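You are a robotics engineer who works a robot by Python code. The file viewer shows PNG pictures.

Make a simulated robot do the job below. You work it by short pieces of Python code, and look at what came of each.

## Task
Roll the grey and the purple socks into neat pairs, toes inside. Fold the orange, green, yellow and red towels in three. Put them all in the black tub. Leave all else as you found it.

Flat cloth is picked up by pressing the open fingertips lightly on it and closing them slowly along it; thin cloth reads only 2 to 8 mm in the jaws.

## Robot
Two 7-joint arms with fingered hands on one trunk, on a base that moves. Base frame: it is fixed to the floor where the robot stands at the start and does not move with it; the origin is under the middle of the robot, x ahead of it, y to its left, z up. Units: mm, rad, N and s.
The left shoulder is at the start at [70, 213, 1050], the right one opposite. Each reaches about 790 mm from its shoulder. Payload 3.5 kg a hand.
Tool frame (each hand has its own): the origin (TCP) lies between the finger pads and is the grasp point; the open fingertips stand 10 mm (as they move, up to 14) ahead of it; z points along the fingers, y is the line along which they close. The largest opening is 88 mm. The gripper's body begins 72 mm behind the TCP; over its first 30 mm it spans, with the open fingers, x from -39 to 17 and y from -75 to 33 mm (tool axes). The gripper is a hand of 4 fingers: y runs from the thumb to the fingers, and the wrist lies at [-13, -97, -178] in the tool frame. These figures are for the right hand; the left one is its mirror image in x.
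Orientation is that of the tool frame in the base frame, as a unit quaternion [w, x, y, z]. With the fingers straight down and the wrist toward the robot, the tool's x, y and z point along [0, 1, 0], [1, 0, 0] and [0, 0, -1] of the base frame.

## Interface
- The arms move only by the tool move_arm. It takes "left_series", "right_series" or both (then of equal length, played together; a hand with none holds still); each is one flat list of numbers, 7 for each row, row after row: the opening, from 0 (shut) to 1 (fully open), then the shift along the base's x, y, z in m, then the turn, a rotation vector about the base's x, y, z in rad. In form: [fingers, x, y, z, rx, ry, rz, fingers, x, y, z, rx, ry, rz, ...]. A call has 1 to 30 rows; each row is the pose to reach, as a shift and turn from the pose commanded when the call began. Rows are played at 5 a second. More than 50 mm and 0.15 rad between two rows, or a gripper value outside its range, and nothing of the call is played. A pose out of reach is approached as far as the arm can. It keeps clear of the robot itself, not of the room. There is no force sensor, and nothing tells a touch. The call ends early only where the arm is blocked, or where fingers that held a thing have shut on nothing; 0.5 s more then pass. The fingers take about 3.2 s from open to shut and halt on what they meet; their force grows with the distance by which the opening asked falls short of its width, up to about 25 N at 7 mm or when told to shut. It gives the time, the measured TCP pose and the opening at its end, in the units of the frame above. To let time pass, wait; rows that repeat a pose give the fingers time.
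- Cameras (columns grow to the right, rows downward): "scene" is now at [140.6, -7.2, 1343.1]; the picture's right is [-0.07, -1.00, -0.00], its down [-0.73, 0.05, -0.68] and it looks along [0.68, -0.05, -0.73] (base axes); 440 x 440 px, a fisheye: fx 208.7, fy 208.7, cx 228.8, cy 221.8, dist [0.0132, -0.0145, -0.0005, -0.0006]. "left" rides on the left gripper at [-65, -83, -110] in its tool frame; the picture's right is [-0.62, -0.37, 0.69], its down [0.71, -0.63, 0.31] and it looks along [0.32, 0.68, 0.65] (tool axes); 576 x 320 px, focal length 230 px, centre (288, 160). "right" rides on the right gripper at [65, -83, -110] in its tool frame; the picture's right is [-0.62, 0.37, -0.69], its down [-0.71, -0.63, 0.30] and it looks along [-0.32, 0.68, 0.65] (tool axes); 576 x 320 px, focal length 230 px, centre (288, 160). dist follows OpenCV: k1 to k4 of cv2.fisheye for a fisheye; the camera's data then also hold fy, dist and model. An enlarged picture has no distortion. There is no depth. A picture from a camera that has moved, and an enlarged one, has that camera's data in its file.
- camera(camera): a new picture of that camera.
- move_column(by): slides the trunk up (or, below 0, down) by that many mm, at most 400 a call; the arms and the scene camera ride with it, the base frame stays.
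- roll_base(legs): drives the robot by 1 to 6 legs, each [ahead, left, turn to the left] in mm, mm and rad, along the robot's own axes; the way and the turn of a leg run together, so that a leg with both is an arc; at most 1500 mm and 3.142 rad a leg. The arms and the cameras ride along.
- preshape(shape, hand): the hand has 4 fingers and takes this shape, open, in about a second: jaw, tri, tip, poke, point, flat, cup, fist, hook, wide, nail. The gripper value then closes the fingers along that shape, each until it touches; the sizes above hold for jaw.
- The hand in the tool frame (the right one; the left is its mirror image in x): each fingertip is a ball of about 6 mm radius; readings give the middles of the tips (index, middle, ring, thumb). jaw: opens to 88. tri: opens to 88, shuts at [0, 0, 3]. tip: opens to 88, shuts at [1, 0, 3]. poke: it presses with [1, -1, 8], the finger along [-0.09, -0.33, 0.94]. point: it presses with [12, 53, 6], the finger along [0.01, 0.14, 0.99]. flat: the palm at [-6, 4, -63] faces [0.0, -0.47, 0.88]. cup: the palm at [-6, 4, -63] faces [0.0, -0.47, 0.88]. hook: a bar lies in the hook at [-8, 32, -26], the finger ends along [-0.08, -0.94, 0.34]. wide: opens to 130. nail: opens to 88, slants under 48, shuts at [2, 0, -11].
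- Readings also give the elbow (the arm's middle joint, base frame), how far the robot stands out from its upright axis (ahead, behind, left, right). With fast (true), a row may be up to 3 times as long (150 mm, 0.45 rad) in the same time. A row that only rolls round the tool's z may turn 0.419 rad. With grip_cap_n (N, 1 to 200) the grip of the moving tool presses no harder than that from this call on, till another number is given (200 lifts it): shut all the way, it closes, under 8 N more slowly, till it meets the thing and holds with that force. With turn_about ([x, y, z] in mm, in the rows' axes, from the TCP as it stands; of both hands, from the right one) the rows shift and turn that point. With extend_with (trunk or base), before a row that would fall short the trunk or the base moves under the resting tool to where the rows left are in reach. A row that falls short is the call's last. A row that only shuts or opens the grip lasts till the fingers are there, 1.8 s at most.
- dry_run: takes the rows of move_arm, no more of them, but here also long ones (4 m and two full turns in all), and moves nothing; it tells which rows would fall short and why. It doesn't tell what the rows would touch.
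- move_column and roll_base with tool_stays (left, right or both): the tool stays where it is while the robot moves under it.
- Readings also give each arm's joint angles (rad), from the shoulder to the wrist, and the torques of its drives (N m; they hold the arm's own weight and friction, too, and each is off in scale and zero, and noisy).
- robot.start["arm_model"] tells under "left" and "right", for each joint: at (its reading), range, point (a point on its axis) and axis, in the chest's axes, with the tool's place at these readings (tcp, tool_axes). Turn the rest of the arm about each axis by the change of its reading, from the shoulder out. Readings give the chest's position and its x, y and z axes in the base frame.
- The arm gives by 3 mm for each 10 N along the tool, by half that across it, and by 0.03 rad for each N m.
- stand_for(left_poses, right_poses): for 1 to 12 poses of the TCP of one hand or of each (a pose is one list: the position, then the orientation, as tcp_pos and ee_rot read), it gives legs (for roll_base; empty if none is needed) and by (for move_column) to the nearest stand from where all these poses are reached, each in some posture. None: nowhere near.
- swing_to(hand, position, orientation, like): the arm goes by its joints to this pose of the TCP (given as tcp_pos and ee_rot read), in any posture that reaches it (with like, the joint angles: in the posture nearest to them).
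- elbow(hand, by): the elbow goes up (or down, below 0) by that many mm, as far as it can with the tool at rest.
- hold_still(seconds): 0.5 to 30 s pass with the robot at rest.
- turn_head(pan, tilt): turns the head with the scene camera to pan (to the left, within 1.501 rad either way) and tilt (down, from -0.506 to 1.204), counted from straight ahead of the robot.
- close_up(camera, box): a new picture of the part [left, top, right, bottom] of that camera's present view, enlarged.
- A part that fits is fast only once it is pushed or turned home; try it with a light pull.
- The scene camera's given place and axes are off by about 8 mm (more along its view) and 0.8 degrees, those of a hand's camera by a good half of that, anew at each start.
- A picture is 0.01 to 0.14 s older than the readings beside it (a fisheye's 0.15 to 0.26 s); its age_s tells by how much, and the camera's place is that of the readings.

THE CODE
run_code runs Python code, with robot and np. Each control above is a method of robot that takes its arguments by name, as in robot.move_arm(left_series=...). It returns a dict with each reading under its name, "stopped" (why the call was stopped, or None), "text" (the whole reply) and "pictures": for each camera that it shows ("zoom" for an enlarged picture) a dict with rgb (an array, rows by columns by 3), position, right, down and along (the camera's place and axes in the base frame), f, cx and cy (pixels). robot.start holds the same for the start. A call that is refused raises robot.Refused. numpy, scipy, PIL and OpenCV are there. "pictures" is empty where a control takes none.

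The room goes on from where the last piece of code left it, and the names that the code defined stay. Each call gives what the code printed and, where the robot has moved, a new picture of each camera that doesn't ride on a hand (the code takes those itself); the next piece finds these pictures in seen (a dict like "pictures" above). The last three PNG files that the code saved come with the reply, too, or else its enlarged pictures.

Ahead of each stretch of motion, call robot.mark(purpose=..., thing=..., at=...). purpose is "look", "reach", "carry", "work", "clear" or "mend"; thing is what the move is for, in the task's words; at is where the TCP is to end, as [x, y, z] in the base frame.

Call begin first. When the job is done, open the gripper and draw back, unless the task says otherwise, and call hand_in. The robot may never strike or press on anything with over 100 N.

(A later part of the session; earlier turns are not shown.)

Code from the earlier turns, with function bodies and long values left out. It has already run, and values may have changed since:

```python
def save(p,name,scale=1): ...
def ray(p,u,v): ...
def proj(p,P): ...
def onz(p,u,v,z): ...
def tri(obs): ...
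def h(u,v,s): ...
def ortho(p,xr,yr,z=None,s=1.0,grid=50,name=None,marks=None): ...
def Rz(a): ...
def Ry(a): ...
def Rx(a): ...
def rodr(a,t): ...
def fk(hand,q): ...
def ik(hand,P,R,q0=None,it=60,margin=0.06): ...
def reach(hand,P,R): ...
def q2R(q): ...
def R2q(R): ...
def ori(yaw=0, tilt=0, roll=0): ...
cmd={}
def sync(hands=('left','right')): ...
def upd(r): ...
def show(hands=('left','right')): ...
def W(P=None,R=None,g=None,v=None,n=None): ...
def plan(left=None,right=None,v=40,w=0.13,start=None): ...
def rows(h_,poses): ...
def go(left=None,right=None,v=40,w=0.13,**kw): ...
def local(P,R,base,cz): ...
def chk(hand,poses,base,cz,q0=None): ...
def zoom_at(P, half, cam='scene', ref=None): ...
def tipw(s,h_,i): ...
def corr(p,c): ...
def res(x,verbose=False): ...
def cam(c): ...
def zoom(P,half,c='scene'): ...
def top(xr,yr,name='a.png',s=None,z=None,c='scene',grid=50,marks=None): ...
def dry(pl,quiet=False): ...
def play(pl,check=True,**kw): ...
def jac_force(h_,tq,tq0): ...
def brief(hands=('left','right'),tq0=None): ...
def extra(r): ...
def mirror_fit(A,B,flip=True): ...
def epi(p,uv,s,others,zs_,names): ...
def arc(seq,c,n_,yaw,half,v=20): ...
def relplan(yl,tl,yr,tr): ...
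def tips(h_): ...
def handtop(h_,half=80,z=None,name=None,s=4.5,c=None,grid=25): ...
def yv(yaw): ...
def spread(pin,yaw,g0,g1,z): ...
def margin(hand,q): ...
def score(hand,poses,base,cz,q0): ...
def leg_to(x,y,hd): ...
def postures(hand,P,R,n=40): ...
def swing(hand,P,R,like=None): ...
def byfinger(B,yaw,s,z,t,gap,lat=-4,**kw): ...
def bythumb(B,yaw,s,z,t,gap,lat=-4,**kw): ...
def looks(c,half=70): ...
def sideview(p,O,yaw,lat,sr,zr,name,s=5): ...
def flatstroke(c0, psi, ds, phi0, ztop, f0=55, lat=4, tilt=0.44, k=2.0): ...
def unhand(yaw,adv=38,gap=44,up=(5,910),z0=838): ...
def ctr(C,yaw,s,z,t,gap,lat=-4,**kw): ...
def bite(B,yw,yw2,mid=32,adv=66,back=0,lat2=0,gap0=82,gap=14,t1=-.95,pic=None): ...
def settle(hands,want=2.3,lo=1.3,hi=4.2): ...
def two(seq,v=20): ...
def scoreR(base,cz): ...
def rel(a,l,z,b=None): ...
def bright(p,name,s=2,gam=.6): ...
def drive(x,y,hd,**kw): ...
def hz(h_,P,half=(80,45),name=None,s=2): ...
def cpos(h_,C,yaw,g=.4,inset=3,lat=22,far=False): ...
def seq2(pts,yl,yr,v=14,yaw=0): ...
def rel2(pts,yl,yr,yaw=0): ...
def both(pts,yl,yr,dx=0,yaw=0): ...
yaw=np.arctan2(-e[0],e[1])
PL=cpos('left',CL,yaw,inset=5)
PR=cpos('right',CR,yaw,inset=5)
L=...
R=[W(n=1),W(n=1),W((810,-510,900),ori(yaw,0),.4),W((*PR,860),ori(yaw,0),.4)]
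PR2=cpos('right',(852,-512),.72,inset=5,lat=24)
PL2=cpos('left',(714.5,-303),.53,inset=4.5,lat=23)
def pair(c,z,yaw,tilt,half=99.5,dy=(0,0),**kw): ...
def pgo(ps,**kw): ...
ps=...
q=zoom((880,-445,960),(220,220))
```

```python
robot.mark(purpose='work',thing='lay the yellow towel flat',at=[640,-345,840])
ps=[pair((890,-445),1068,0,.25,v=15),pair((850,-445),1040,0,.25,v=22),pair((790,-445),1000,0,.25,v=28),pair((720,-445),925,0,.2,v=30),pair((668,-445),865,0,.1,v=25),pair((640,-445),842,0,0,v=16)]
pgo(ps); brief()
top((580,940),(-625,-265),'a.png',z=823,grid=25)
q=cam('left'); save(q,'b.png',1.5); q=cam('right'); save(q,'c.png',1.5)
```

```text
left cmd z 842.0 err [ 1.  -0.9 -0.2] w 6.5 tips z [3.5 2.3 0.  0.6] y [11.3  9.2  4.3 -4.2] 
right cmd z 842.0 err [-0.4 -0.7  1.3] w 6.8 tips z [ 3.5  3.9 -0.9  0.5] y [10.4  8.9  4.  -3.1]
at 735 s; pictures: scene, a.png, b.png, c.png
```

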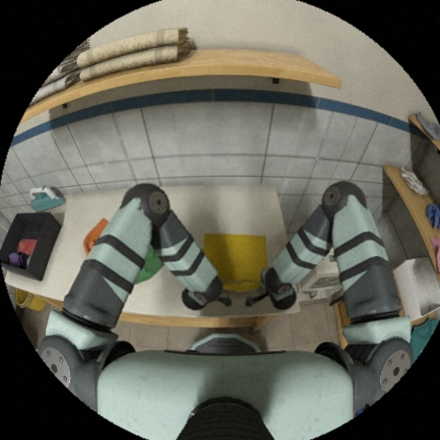

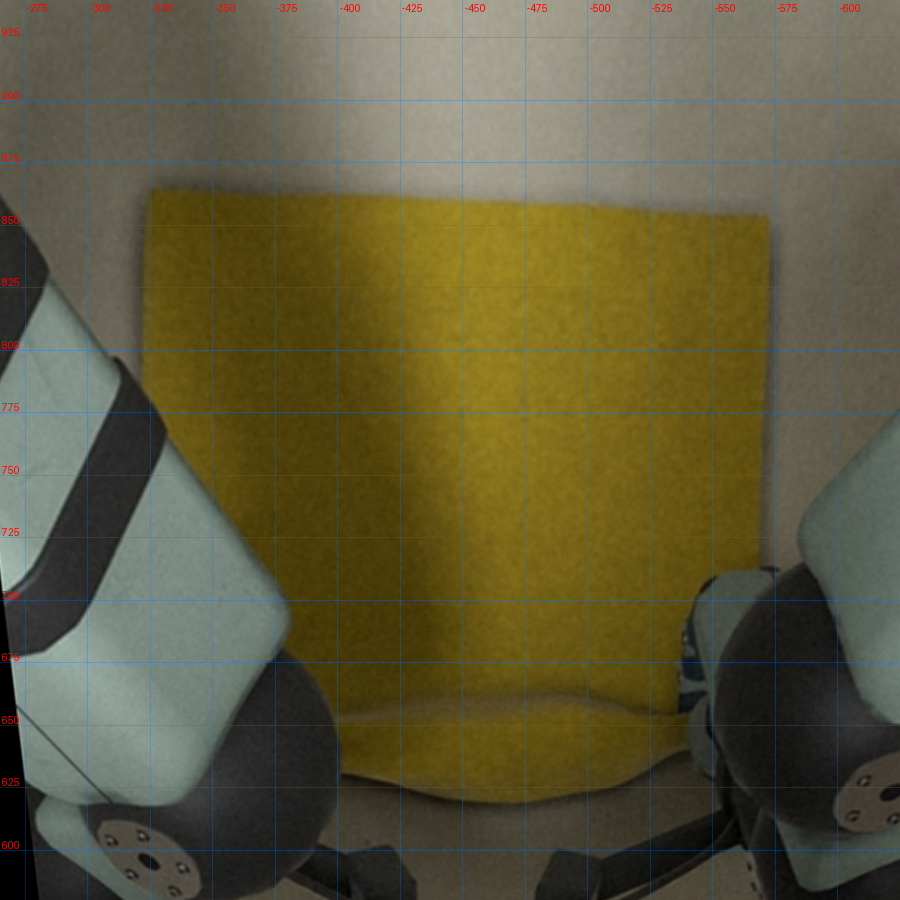

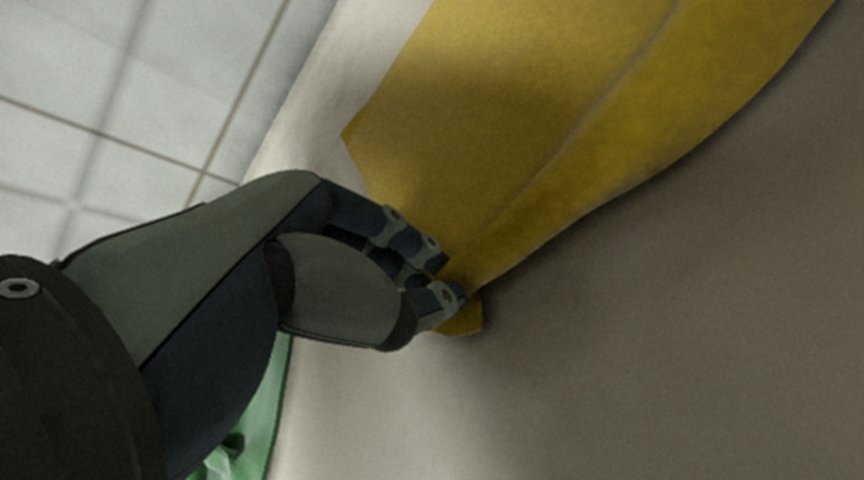

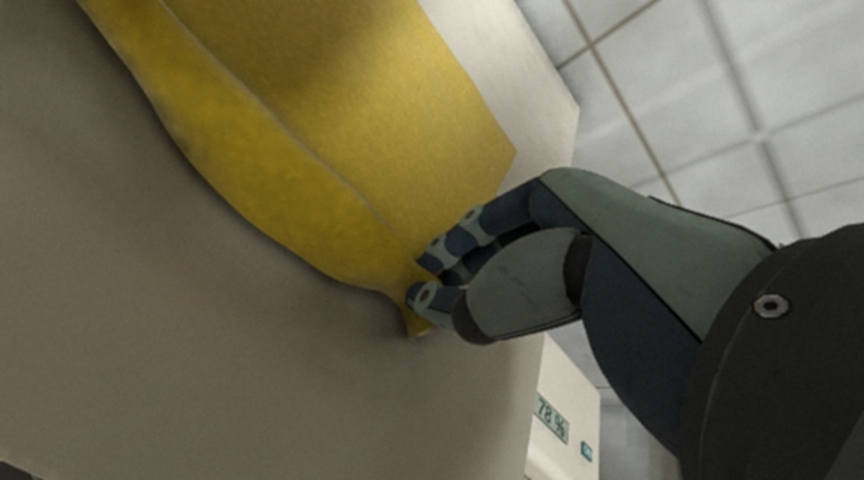

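```python
ql=cam('left'); qr=cam('right')
print(onz(ql,342/1.5,137/1.5,823).round(1), onz(qr,515/1.5,150/1.5,823).round(1))
ortho(ql,(590,720),(-450,-300),z=822,s=5,grid=25,name='a.png',marks=tips('left'))
ortho(qr,(590,720),(-590,-440),z=822,s=5,grid=25,name='b.png',marks=tips('right'));
print(cmd['left'][0],cmd['right'][0])
```

```text
[ 868.3 -322.1  823. ] [ 851.7 -573.7  823. ]
[ 640.  -345.5  842. ] [ 640.  -544.5  842. ]
at 735 s; pictures: a.png, b.png
```

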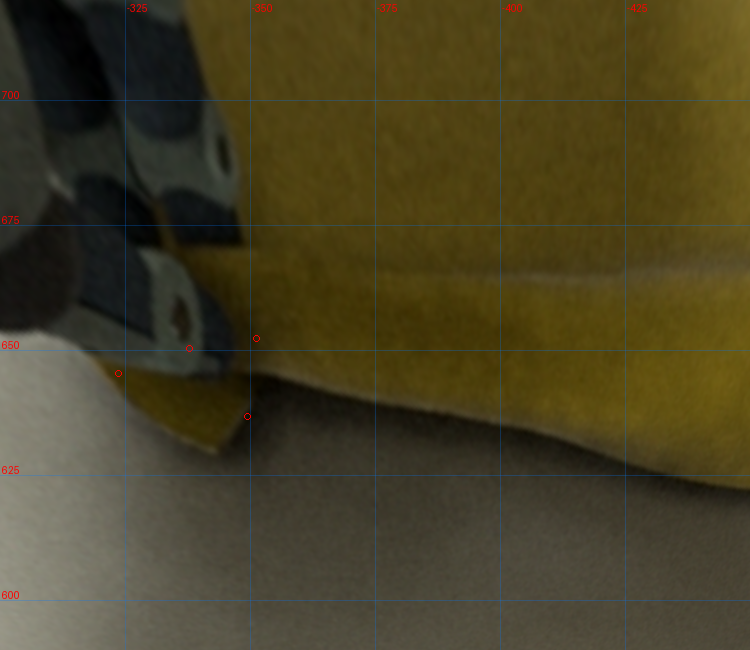

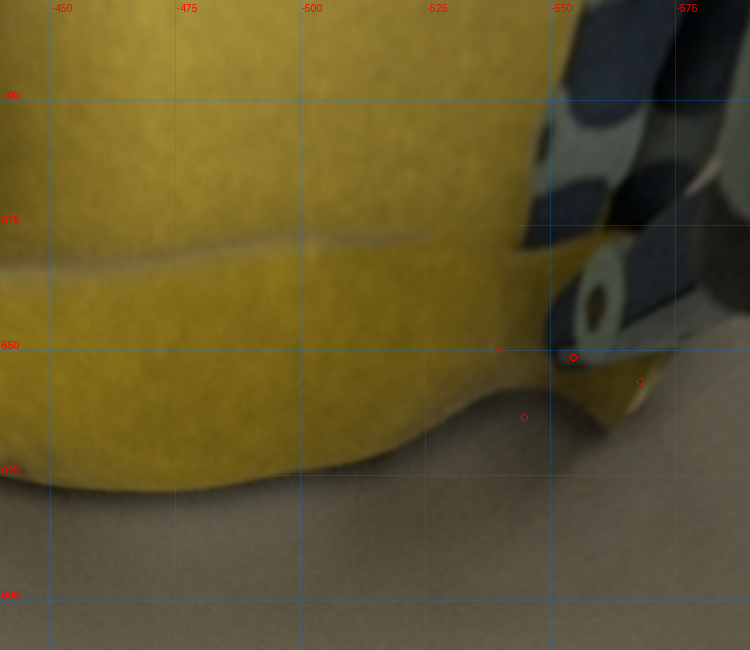

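```python
robot.mark(purpose='work',thing='fold the near third of the yellow towel',at=[736,-350,848])
def arc(P0,dx,yaw,pts,v=14):
    u=yv(yaw); return [W(np.array([P0[0],P0[1],0])+u*(f*dx)+[0,0,z],ori(yaw,t),v=v) for f,z,t in pts]
A1=[(.1,867,-.1),(.46,880,-.42),(.8,869,-.72),(1,849,-.9)]
go(left=arc((640,-345.5),96,-.05,A1),right=arc((640,-544.5),76,-.05,A1)); brief()
top((600,900),(-600,-300),'a.png',z=826,grid=25)
q=cam('left'); save(q,'b.png',1.5); q=cam('right'); save(q,'c.png',1.5)
```

```text
left cmd z 849.0 err [ 1.6 -1.3 -0.4] w 6.0 tips z [2.9 3.3 0.  0.6] y [ 9.9  8.1  4.3 -5.1] 
right cmd z 849.0 err [-0.  -1.4  0. ] w 4.3 tips z [3.3 3.8 0.2 2.2] y [ 8.2  8.1  2.6 -6.3]
at 738 s; pictures: scene, a.png, b.png, c.png
```

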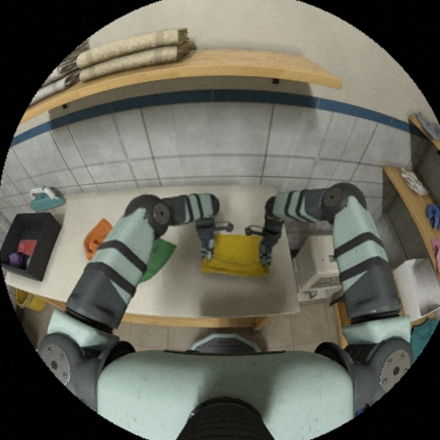

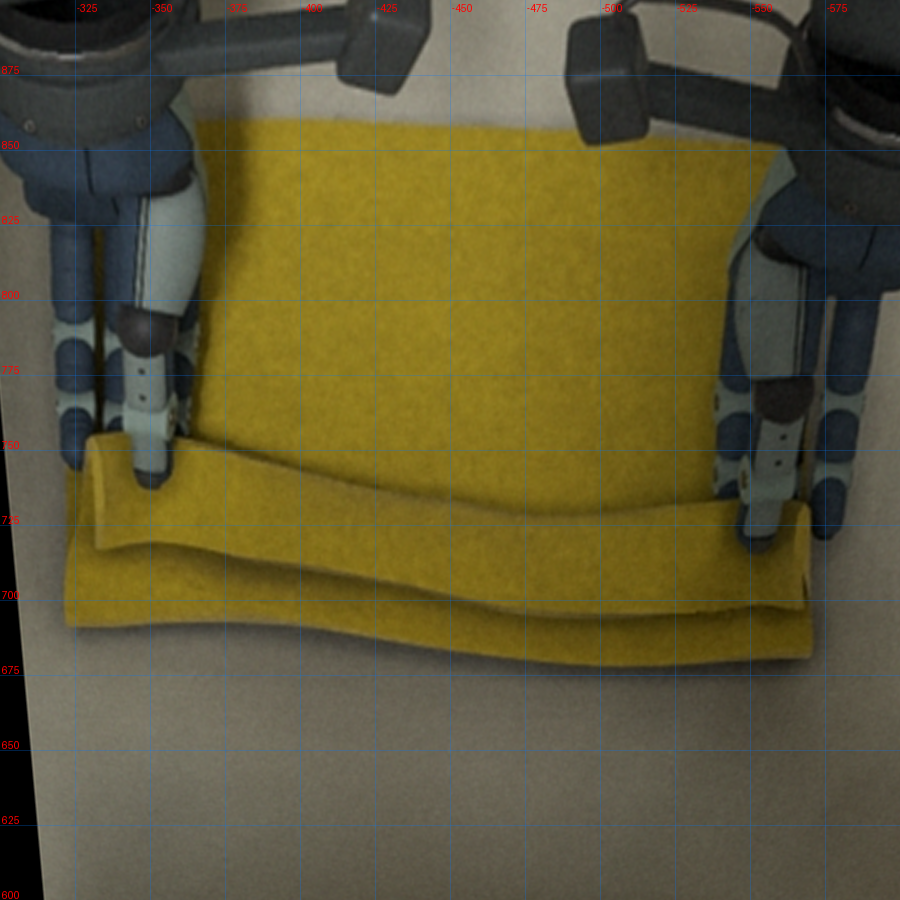

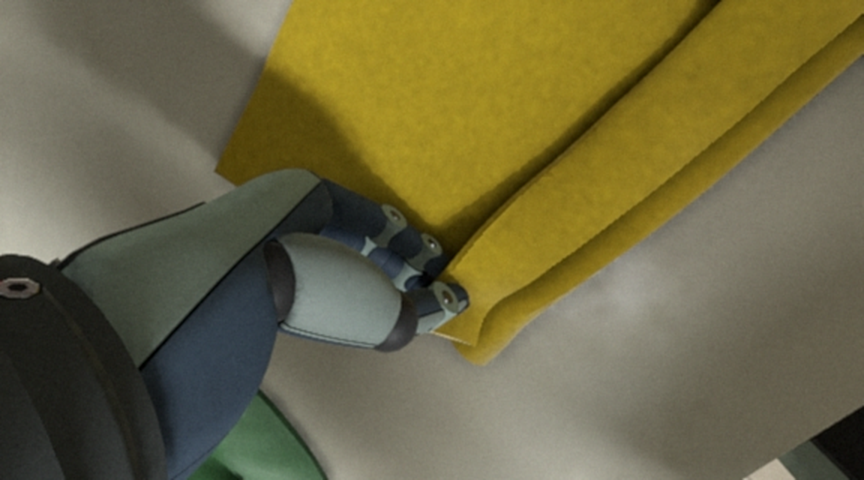

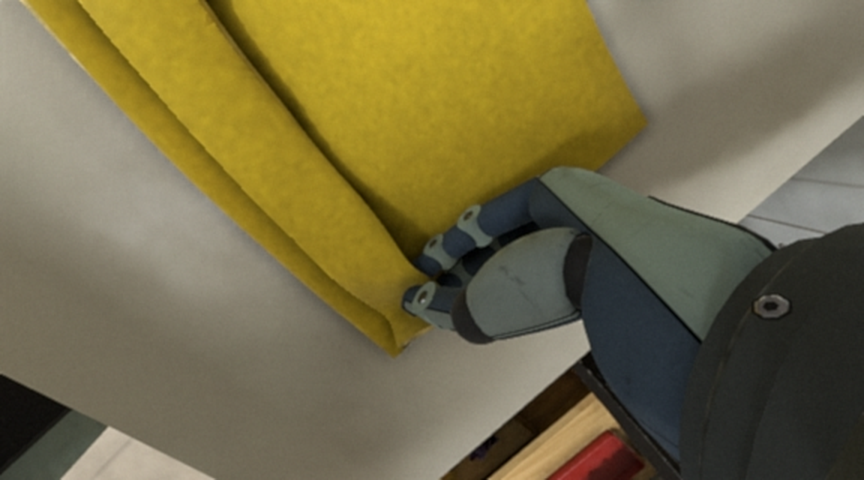

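```python
robot.mark(purpose='clear',thing='yellow towel hem',at=[780,-352,887])
def relarc(P0,yaw,pts):
    u=yv(yaw); return [W(np.array([P0[0],P0[1],0])+u*d+[0,0,z],ori(yaw,t),g,n=n) for d,z,t,g,n in pts]
B1=[(6,854,-.8,.4,6),(23,868,-.55,.5,3),(43,887,-.3,.5,3)]
go(left=relarc(cmd['left'][0],-.05,B1),right=relarc(cmd['right'][0],-.05,B1)); brief()
top((600,900),(-600,-300),'a.png',z=828,grid=25)
q=cam('left'); save(q,'b.png',1.5); q=cam('right'); save(q,'c.png',1.5)
```

```text
left cmd z 887.0 err [ 0.1 -0.7  0.6] w 43.2 tips z [2.5 2.6 0.5 2.8] y [ 27.2  28.5  27.2 -29. ] 
right cmd z 887.0 err [ 0.7 -1.5  0.3] w 43.4 tips z [2.8 4.  0.3 3.2] y [ 27.4  28.1  27.9 -28. ]
at 741 s; pictures: scene, a.png, b.png, c.png
```

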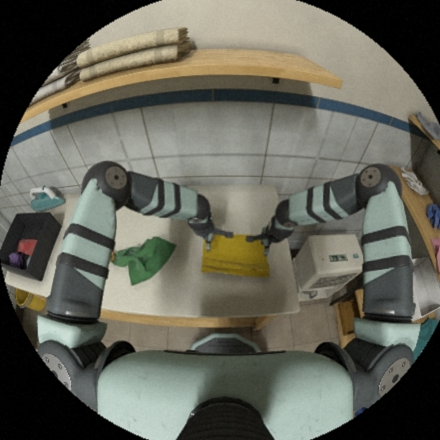

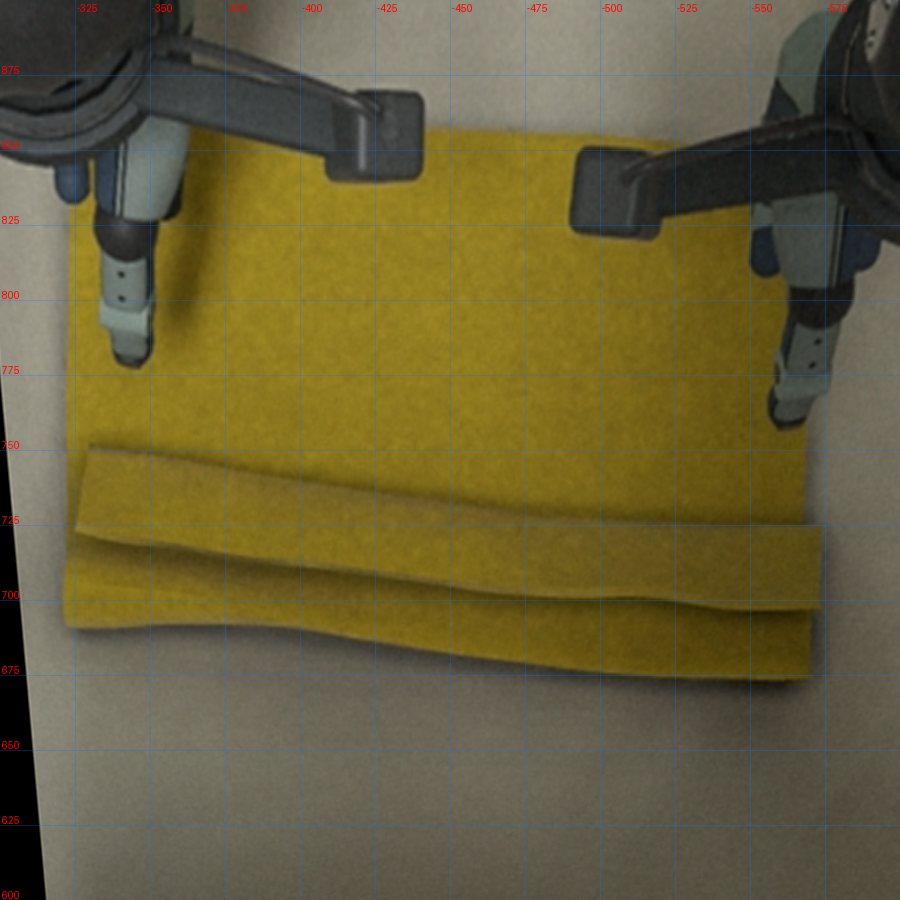

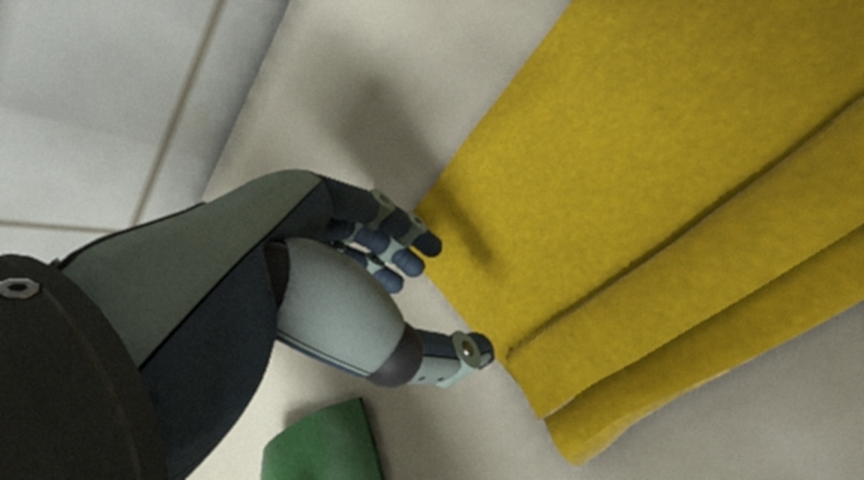

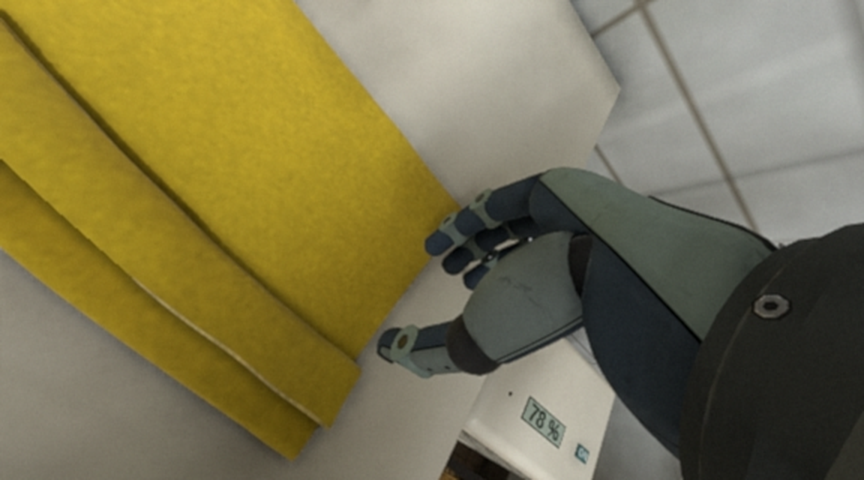

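```python
a=hz('left',(722,-335,835),(60,35),'a.png',1.6); b=hz('right',(700,-555,835),(60,35),'b.png',1.6)
c=zoom((710,-445,830),(60,140)); save(c,'c.png',2)
```

```text
at 741 s; pictures: a.png, b.png, c.png
```

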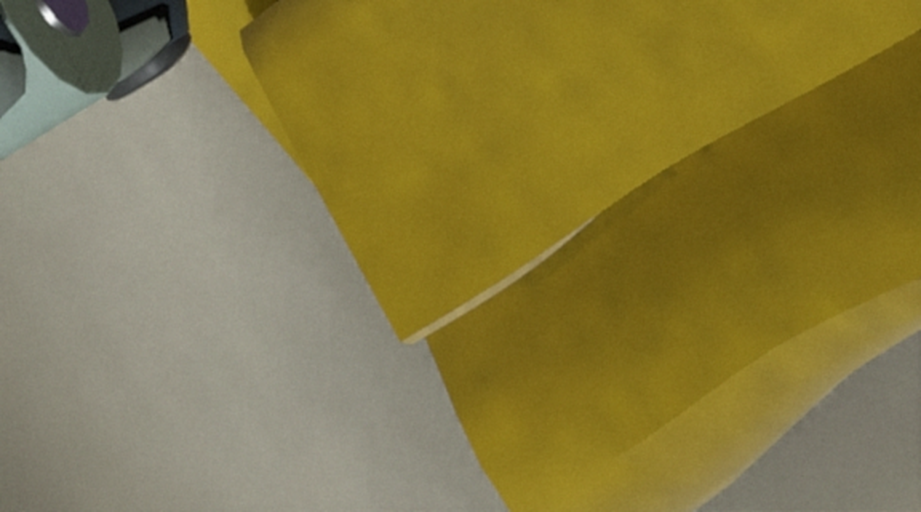

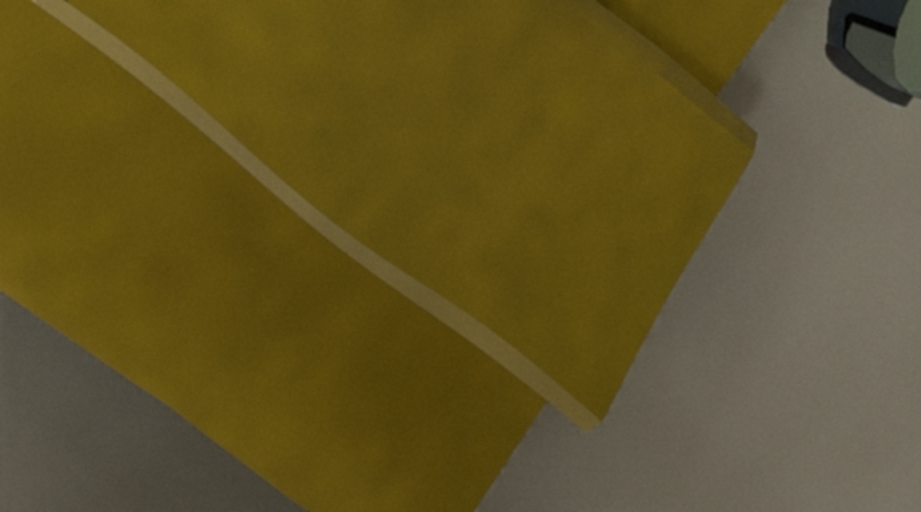

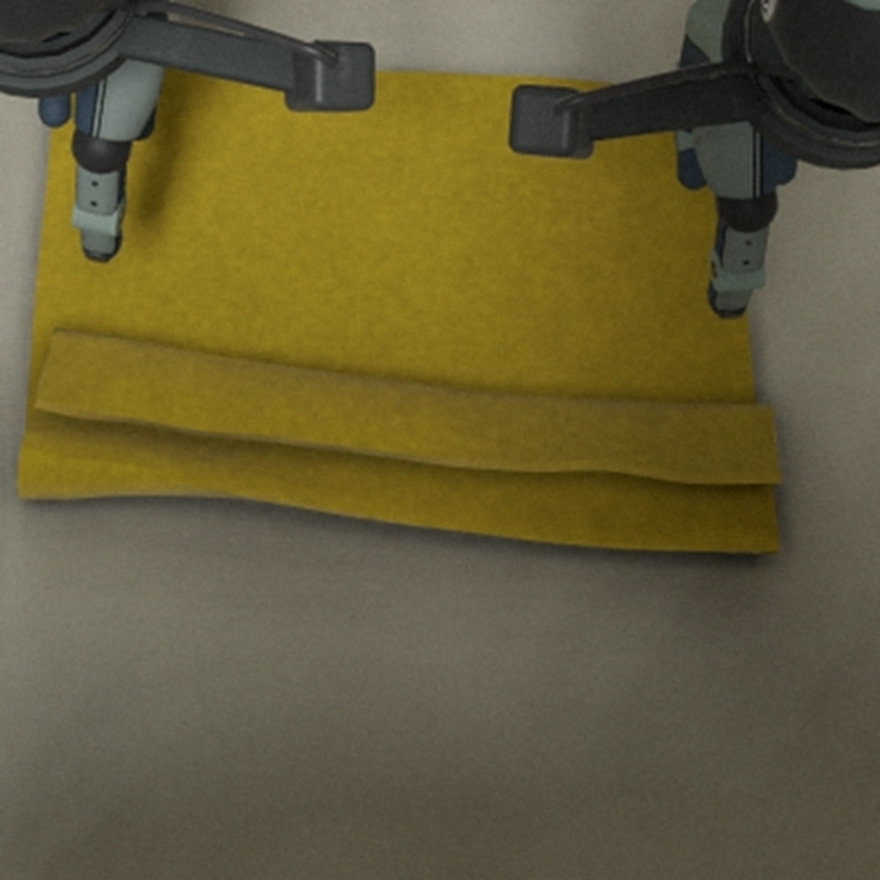

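```python
print('L hem',tri([(a,405/1.6,342/1.6),(c,36/2,407/2)]))
print('R hem',tri([(b,600/1.6,420/1.6),(c,780/2,483/2)]))
print('L ridge',tri([(a,242/1.6,35/1.6),(c,55/2,331/2)]))
print('R ridge',tri([(b,755/1.6,140/1.6),(c,773/2,405/2)]))
ql=cam('left');qr=cam('right')
print('L fold',tri([(ql,575/1.5,464/1.5),(c,19/2,497/2)]))
print('R fold',tri([(qr,290/1.5,459/1.5),(c,779/2,551/2)]))
```

```text
L hem (array([ 719.8, -325.9,  836.4]), [1.1, 1.1])
R hem (array([ 694. , -572.7,  839.4]), [2.8, 2.8])
L ridge (array([ 752.5, -329.4,  825.7]), [0.8, 0.8])
R ridge (array([ 724.2, -574.4,  831.3]), [1.7, 1.7])
L fold (array([ 694.5, -320.1,  823.4]), [2.1, 2.1])
R fold (array([ 673.9, -570.6,  829.4]), [1.3, 1.3])
at 741 s; pictures: none, as the robot has not moved
```

```python
def TH(T,R,g,**kw): return W(np.array(T,float)-R@np.array([0,-(44*g+6),3.]),R,g,**kw)
robot.mark(purpose='mend',thing='brush the yellow hem flat',at=[790,-352,870])
Rb=ori(-.05,.35); u=yv(-.05)
def brush(E):
    E=np.array([E[0],E[1],0.])
    return [TH(E-u*10+[0,0,868],ori(-.05,.2),.5,v=25),TH(E-u*16+[0,0,850],Rb,.5,v=15),TH(E-u*14+[0,0,836.5],Rb,.5,v=8),TH(E+u*6+[0,0,837],Rb,.5,v=10),TH(E+u*30+[0,0,844],Rb,.5,v=12),TH(E+u*52+[0,0,846],Rb,.5,v=12),TH(E+u*70+[0,0,868],ori(-.05,.25),.45,v=18)]
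go(brush((716,-351)),brush((695,-545))); brief()
c=zoom((740,-445,830),(90,150)); save(c,'c.png',2)
q=cam('left'); save(q,'a.png',1.5); q=cam('right'); save(q,'b.png',1.5)
```

```text
left cmd z 877.3 err [ 1.3 -1.   0.5] w 40.4 tips z [2.6 3.5 0.4 2.4] y [ 26.9  26.4  26.4 -27.3] 
right cmd z 877.3 err [ 0.7 -0.8  0.5] w 38.9 tips z [4.2 3.3 0.  2.7] y [ 25.7  26.2  25.7 -25.5]
at 745 s; pictures: scene, c.png, a.png, b.png
```

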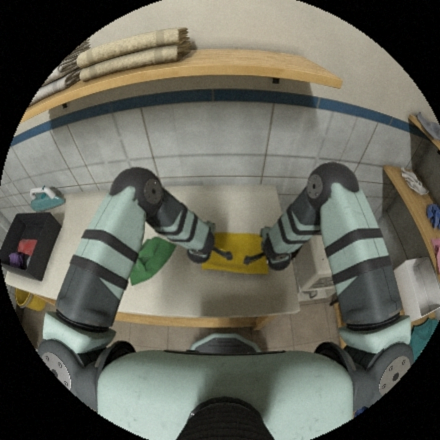

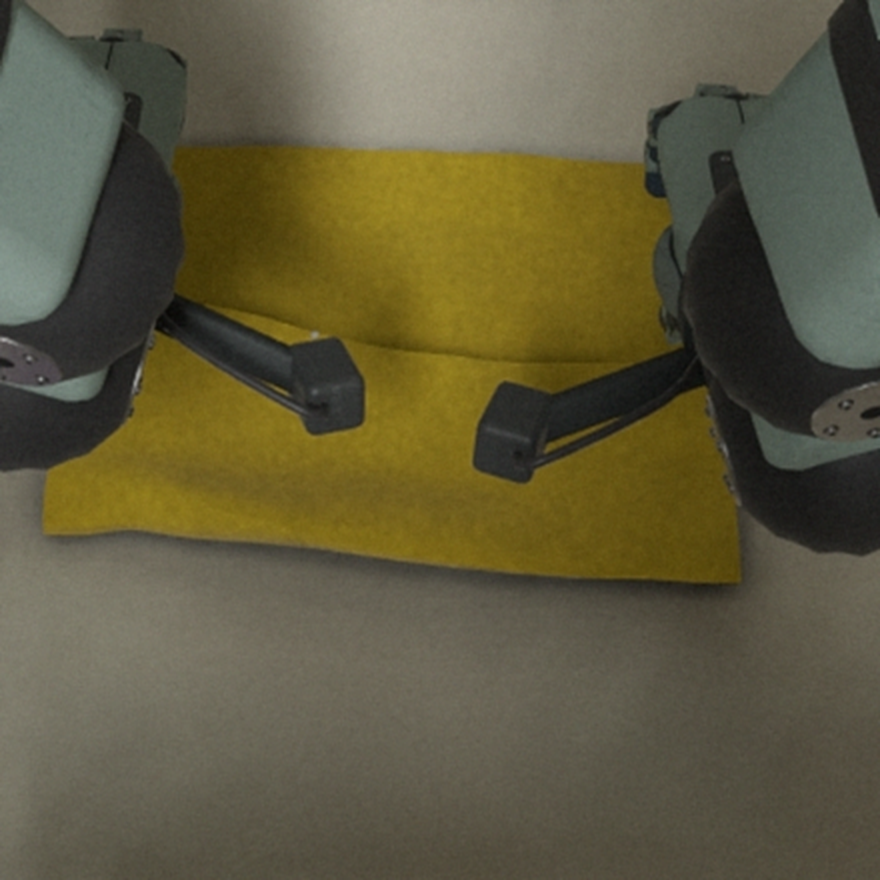

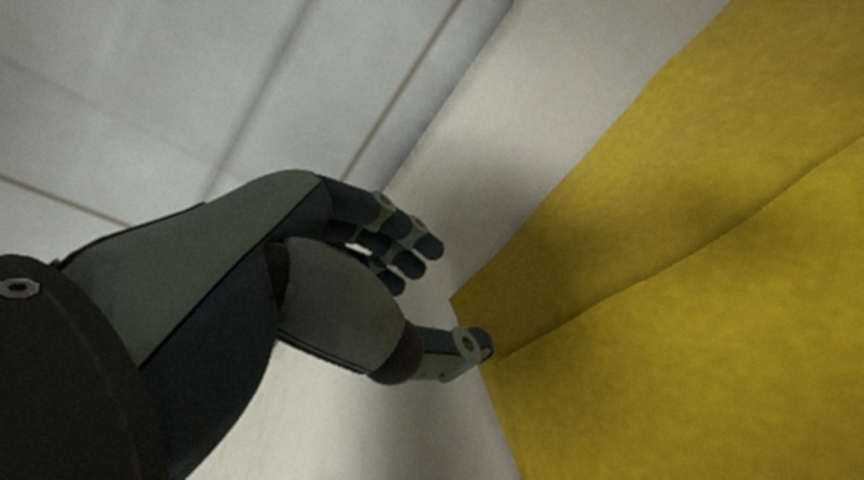

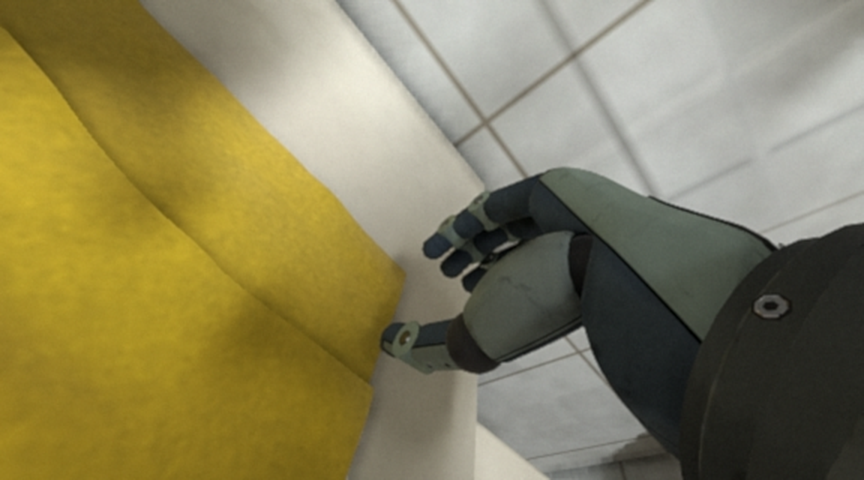

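```python
ql=cam('left');qr=cam('right')
print('farL',onz(ql,449/1.5,298/1.5,823).round(1),'farR',onz(qr,405/1.5,274/1.5,823).round(1))
print('flapL',onz(ql,496/1.5,362/1.5,828).round(1),'flapR',onz(qr,373/1.5,386/1.5,828).round(1))
print('flap mid',onz(c,440/2,354/2,828).round(1),onz(c,230/2,308/2,828).round(1),onz(c,640/2,362/2,828).round(1))
print('fold',[onz(c,u_/2,v_/2,827).round(1) for u_,v_ in ((44,533),(250,542),(440,567),(740,582))])
top((600,900),(-600,-300),'a.png',z=828,grid=25)
```

```text
farL [ 878.  -322.6  823. ] farR [ 864.5 -575.7  823. ]
flapL [ 809.1 -337.2  828. ] flapR [ 775.8 -575.4  828. ]
flap mid [ 774.1 -465.3  828. ] [ 792.9 -386.7  828. ] [ 771.1 -539.7  828. ]
fold [array([ 703.7, -323.2,  827. ]), array([ 700.6, -395.9,  827. ]), array([ 691.6, -462.5,  827. ]), array([ 686.5, -567.1,  827. ])]
at 745 s; pictures: a.png
```

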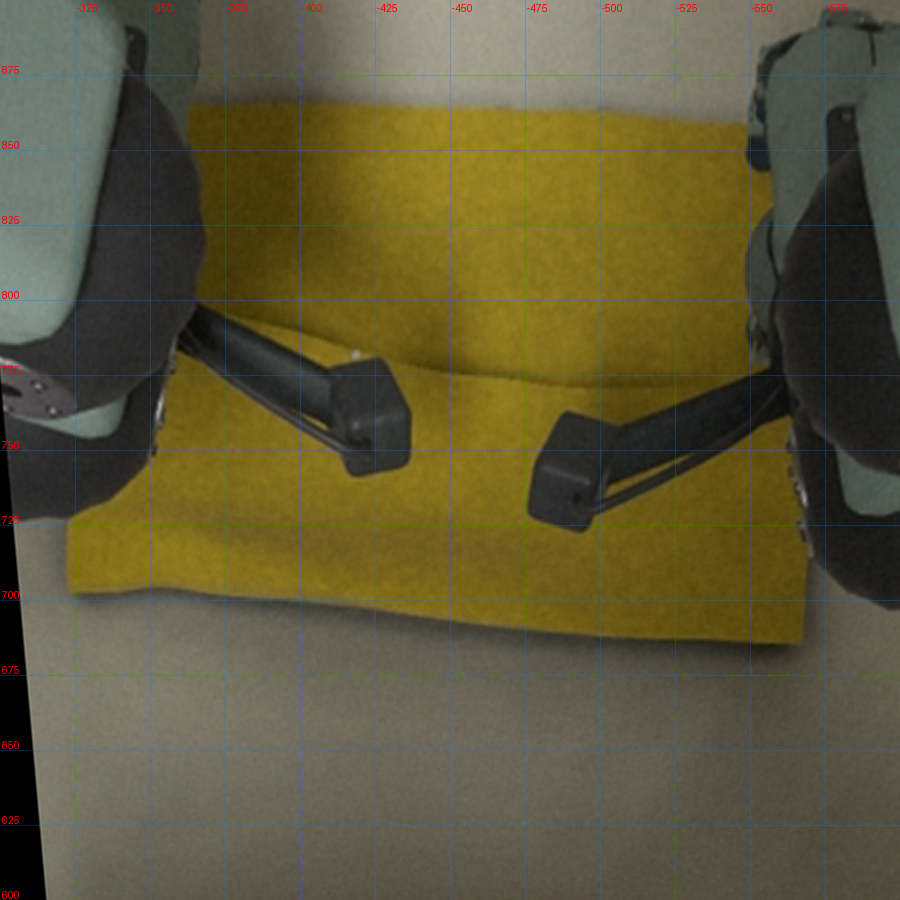

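```python
def FI(T,R,g,**kw): return W(np.array(T,float)-R@np.array([0,(44*g+6),3.]),R,g,**kw)
robot.mark(purpose='mend',thing='even the yellow flap',at=[797,-354,835])
PRf=cpos('right',(862,-574),-.05,g=.38,inset=3,lat=22,far=True); print(PRf)
go(left=[FI((828,-357,850),ori(-.05,-.08),.3,v=20),FI((828,-357,828.5),ori(-.05,-.08),.3,v=8)],right=[W((*PRf,865),ori(-.05,0),.38),W((*PRf,858),ori(-.05,0),.38)])
brief(['left'])
hz('left',(800,-350,828),(100,56),'a.png',1.5)
handtop('right',70,z=823,name='b.png',s=5);
```

```text
[ 837.41168503 -550.74203004]
left cmd z 833.0 err [ 1.2 -0.7  2.4] w 25.2 tips z [4.6 3.3 0.  1.7] y [ 16.9  19.3  20.2 -19. ]
at 747 s; pictures: scene, a.png, b.png
```

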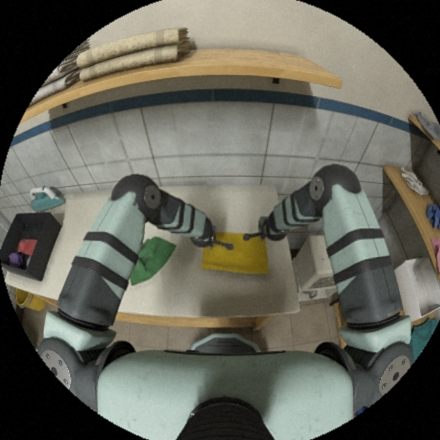

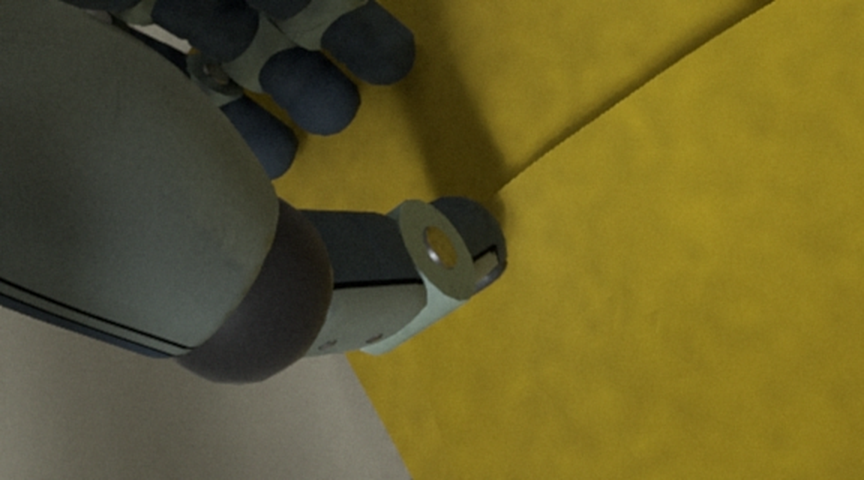

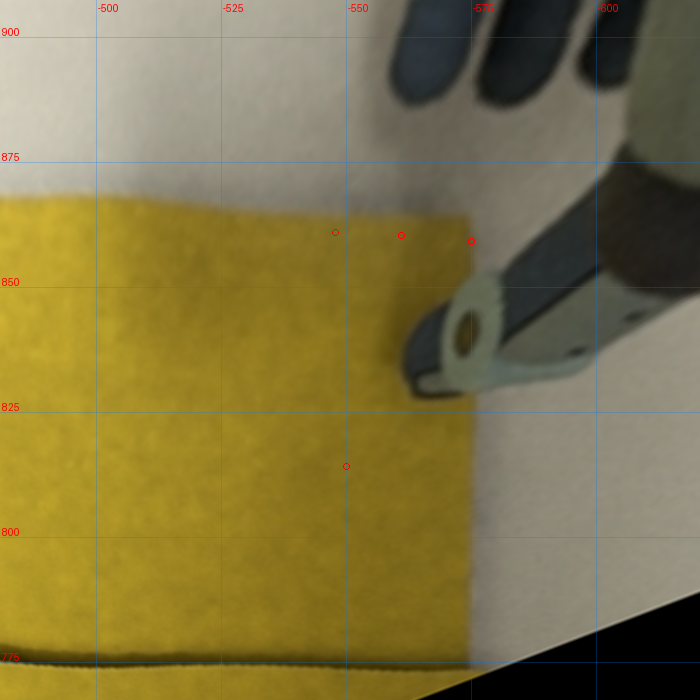

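```python
go(left=[FI((828,-357,827.3),ori(-.05,-.12),.3,n=1),FI((828,-357,827.3),ori(-.16,-.075),.6,n=6)])
brief(['left'])
PLf=cpos('left',(876,-323),-.05,g=.38,inset=3,lat=22,far=True); print(PLf)
robot.mark(purpose='reach',thing='far corners of the yellow towel',at=[*PLf,830])
go(left=[W(cmd['left'][0]+[0,0,20],v=12),W((*PLf,858),ori(-.05,0),.38,v=20)])
handtop('left',90,z=825,name='a.png',s=4.5,c=(810,-370))
top((600,900),(-600,-300),'b.png',z=828,grid=25)
```

```text
left cmd z 832.7 err [ 2.9 -0.9  2.9] w 52.0 tips z [4.4 3.2 0.6 2.7] y [ 33.7  33.6  30.  -29.3] 
[ 849.21260158 -343.6870415 ]
at 751 s; pictures: scene, a.png, b.png
```

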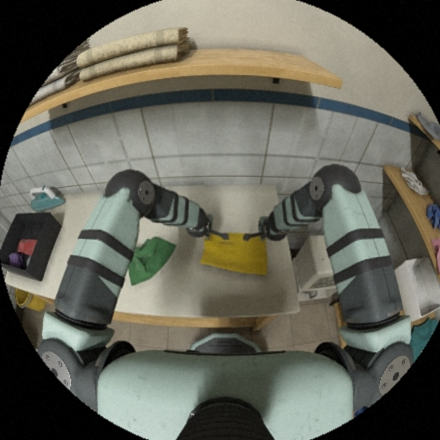

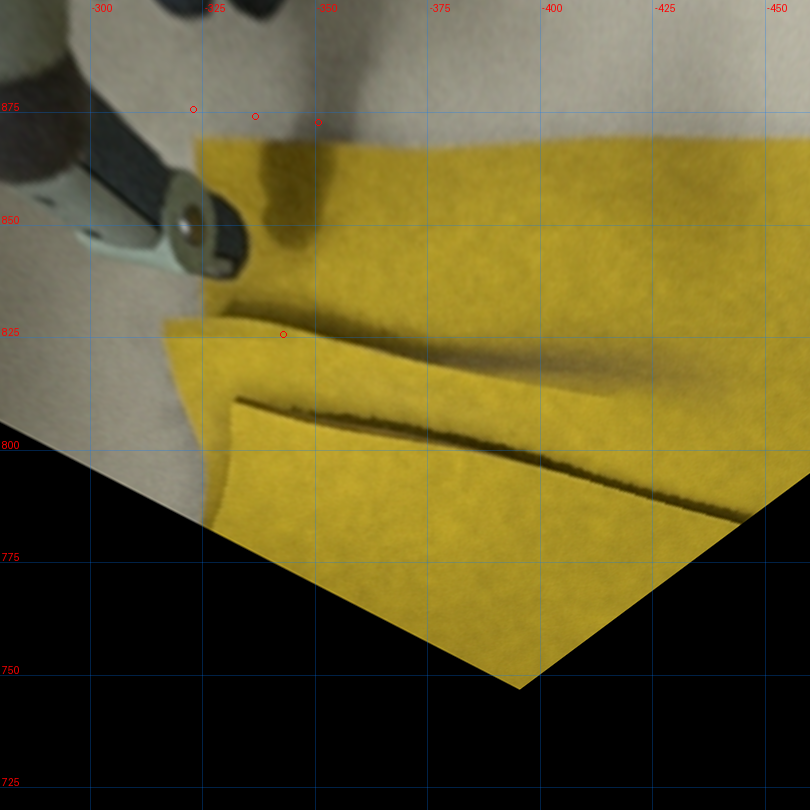

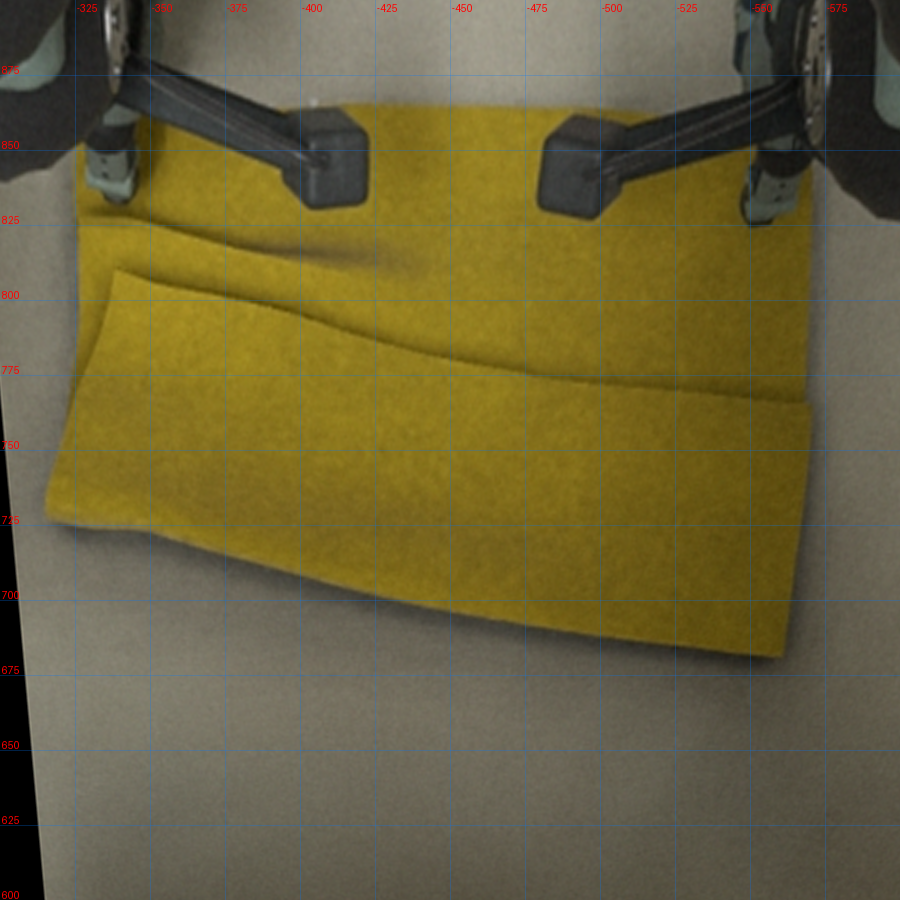

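```python
robot.mark(purpose='mend',thing='smooth the ridge in the yellow towel',at=[872,-348,832])
Rf=ori(-.05,-.3)
go(left=[FI((863,-348,842),Rf,.35,v=15),FI((863,-348,827),Rf,.35,v=8)])
brief(['left'])
go(left=[FI((895,-349,827),Rf,.35,v=8)])
brief(['left'])
top((640,940),(-600,-300),'b.png',z=828,grid=25)
q=cam('left'); save(q,'a.png',1.5)
```

```text
left cmd z 836.2 err [ 2.3 -0.5  2.3] w 30.9 tips z [3.6 3.4 0.  2.1] y [ 18.9  19.6  22.1 -21.4] 
left cmd z 836.2 err [ 1.7 -0.8  2.8] w 31.3 tips z [3.2 3.4 0.  2.1] y [ 21.1  21.   22.1 -21.4]
at 754 s; pictures: scene, b.png, a.png
```

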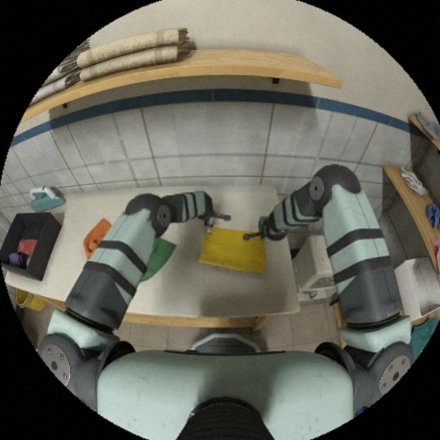

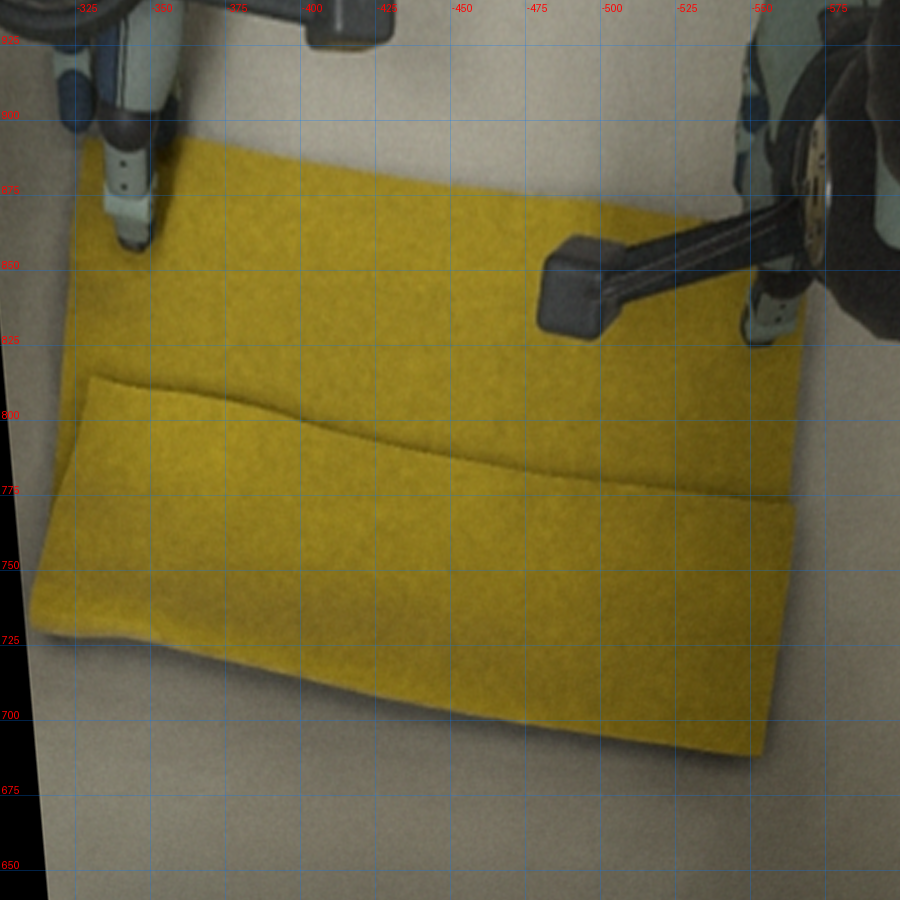

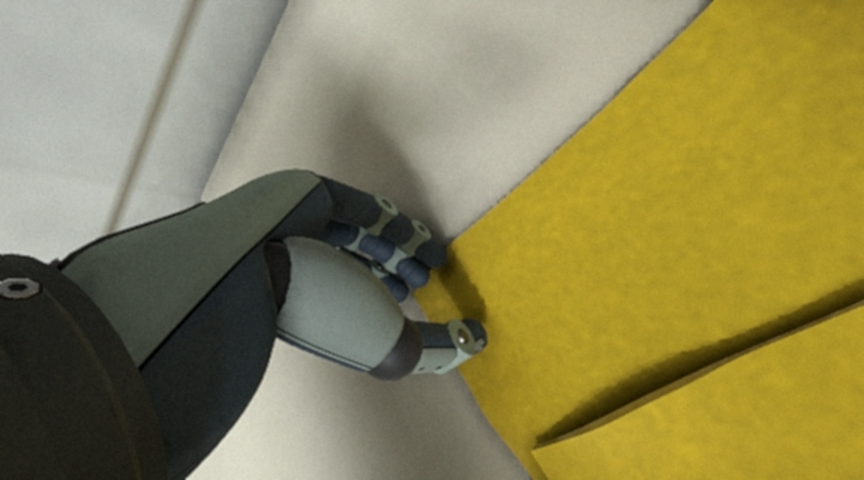

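```python
print(onz(q,447/1.5,247/1.5,823).round(1),onz(q,713/1.5,0,823).round(1),onz(q,413/1.5,290/1.5,823).round(1),onz(q,527/1.5,478/1.5,823).round(1), onz(q,533/1.5,449/1.5,829).round(1))
print(np.round(tips('left'),1))
handtop('right',70,z=823,name='b.png',s=5);
```

```text
[ 899.6 -359.4  823. ] [ 878.5 -489.8  823. ] [ 899.6 -330.3  823. ] [ 808.6 -317.8  823. ] [ 815.1 -331.3  829. ]
[[ 896.2 -354.6  829.8]
 [ 896.7 -341.2  829.6]
 [ 899.5 -326.8  832.6]
 [ 856.1 -348.3  843.2]]
at 754 s; pictures: b.png
```

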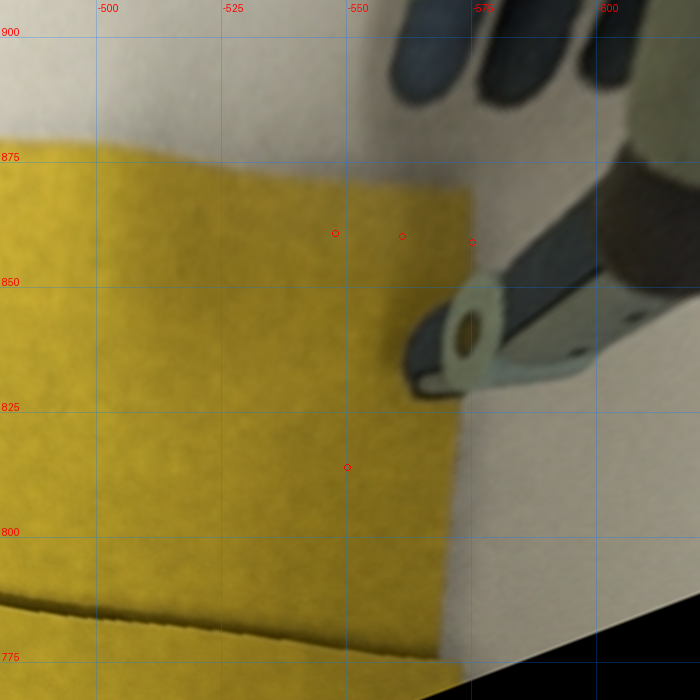

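```python
yw=-.13
PLf=cpos('left',(902.5,-330),yw,g=.34,inset=2.5,lat=22,far=True); PRf=cpos('right',(869,-575),yw,g=.34,inset=2.5,lat=22,far=True); print(PLf,PRf)
robot.mark(purpose='reach',thing='far corners of the yellow towel',at=[*PLf,830])
go(left=[W((*PLf,842),ori(yw,0),.34),W((*PLf,829.5),v=6)],right=[W((*PRf,842),ori(yw,0),.34),W((*PRf,829.5),v=6)])
brief(); settle(['left','right'],want=3,lo=2,hi=5)
go(left=[W(g=0,n=7)],right=[W(g=0,n=7)],grip_cap_n=12); brief()
hz('left',cmd['left'][0],(80,45),'a.png',1.3); hz('right',cmd['right'][0],(80,45),'b.png',1.3)
top((640,940),(-600,-300),'c.png',z=828,grid=25);
```

```text
[ 876.38600684 -348.77314468] [ 848.58990911 -550.14442135]
left cmd z 829.5 err [ 1.3 -0.6  4.1] w 30.4 tips z [3.6 3.4 0.2 2.1] y [ 21.2  21.   21.6 -21.4] 
right cmd z 829.5 err [ 0.4 -0.9  2.6] w 30.1 tips z [3.2 2.7 0.2 2.2] y [ 20.3  21.1  21.5 -21.4] 
left cmd z 829.5 err [ 2.3 -1.4  3.2] w 8.4 tips z [ 3.1  2.7  1.8 -0.1] y [ 8.8  8.5  4.7 -5.5] 
right cmd z 829.5 err [ 0.2 -0.7  1.4] w 9.6 tips z [ 3.4  1.8 -0.2 -0.7] y [ 9.6  9.1  5.9 -4.4]
at 758 s; pictures: scene, a.png, b.png, c.png
```

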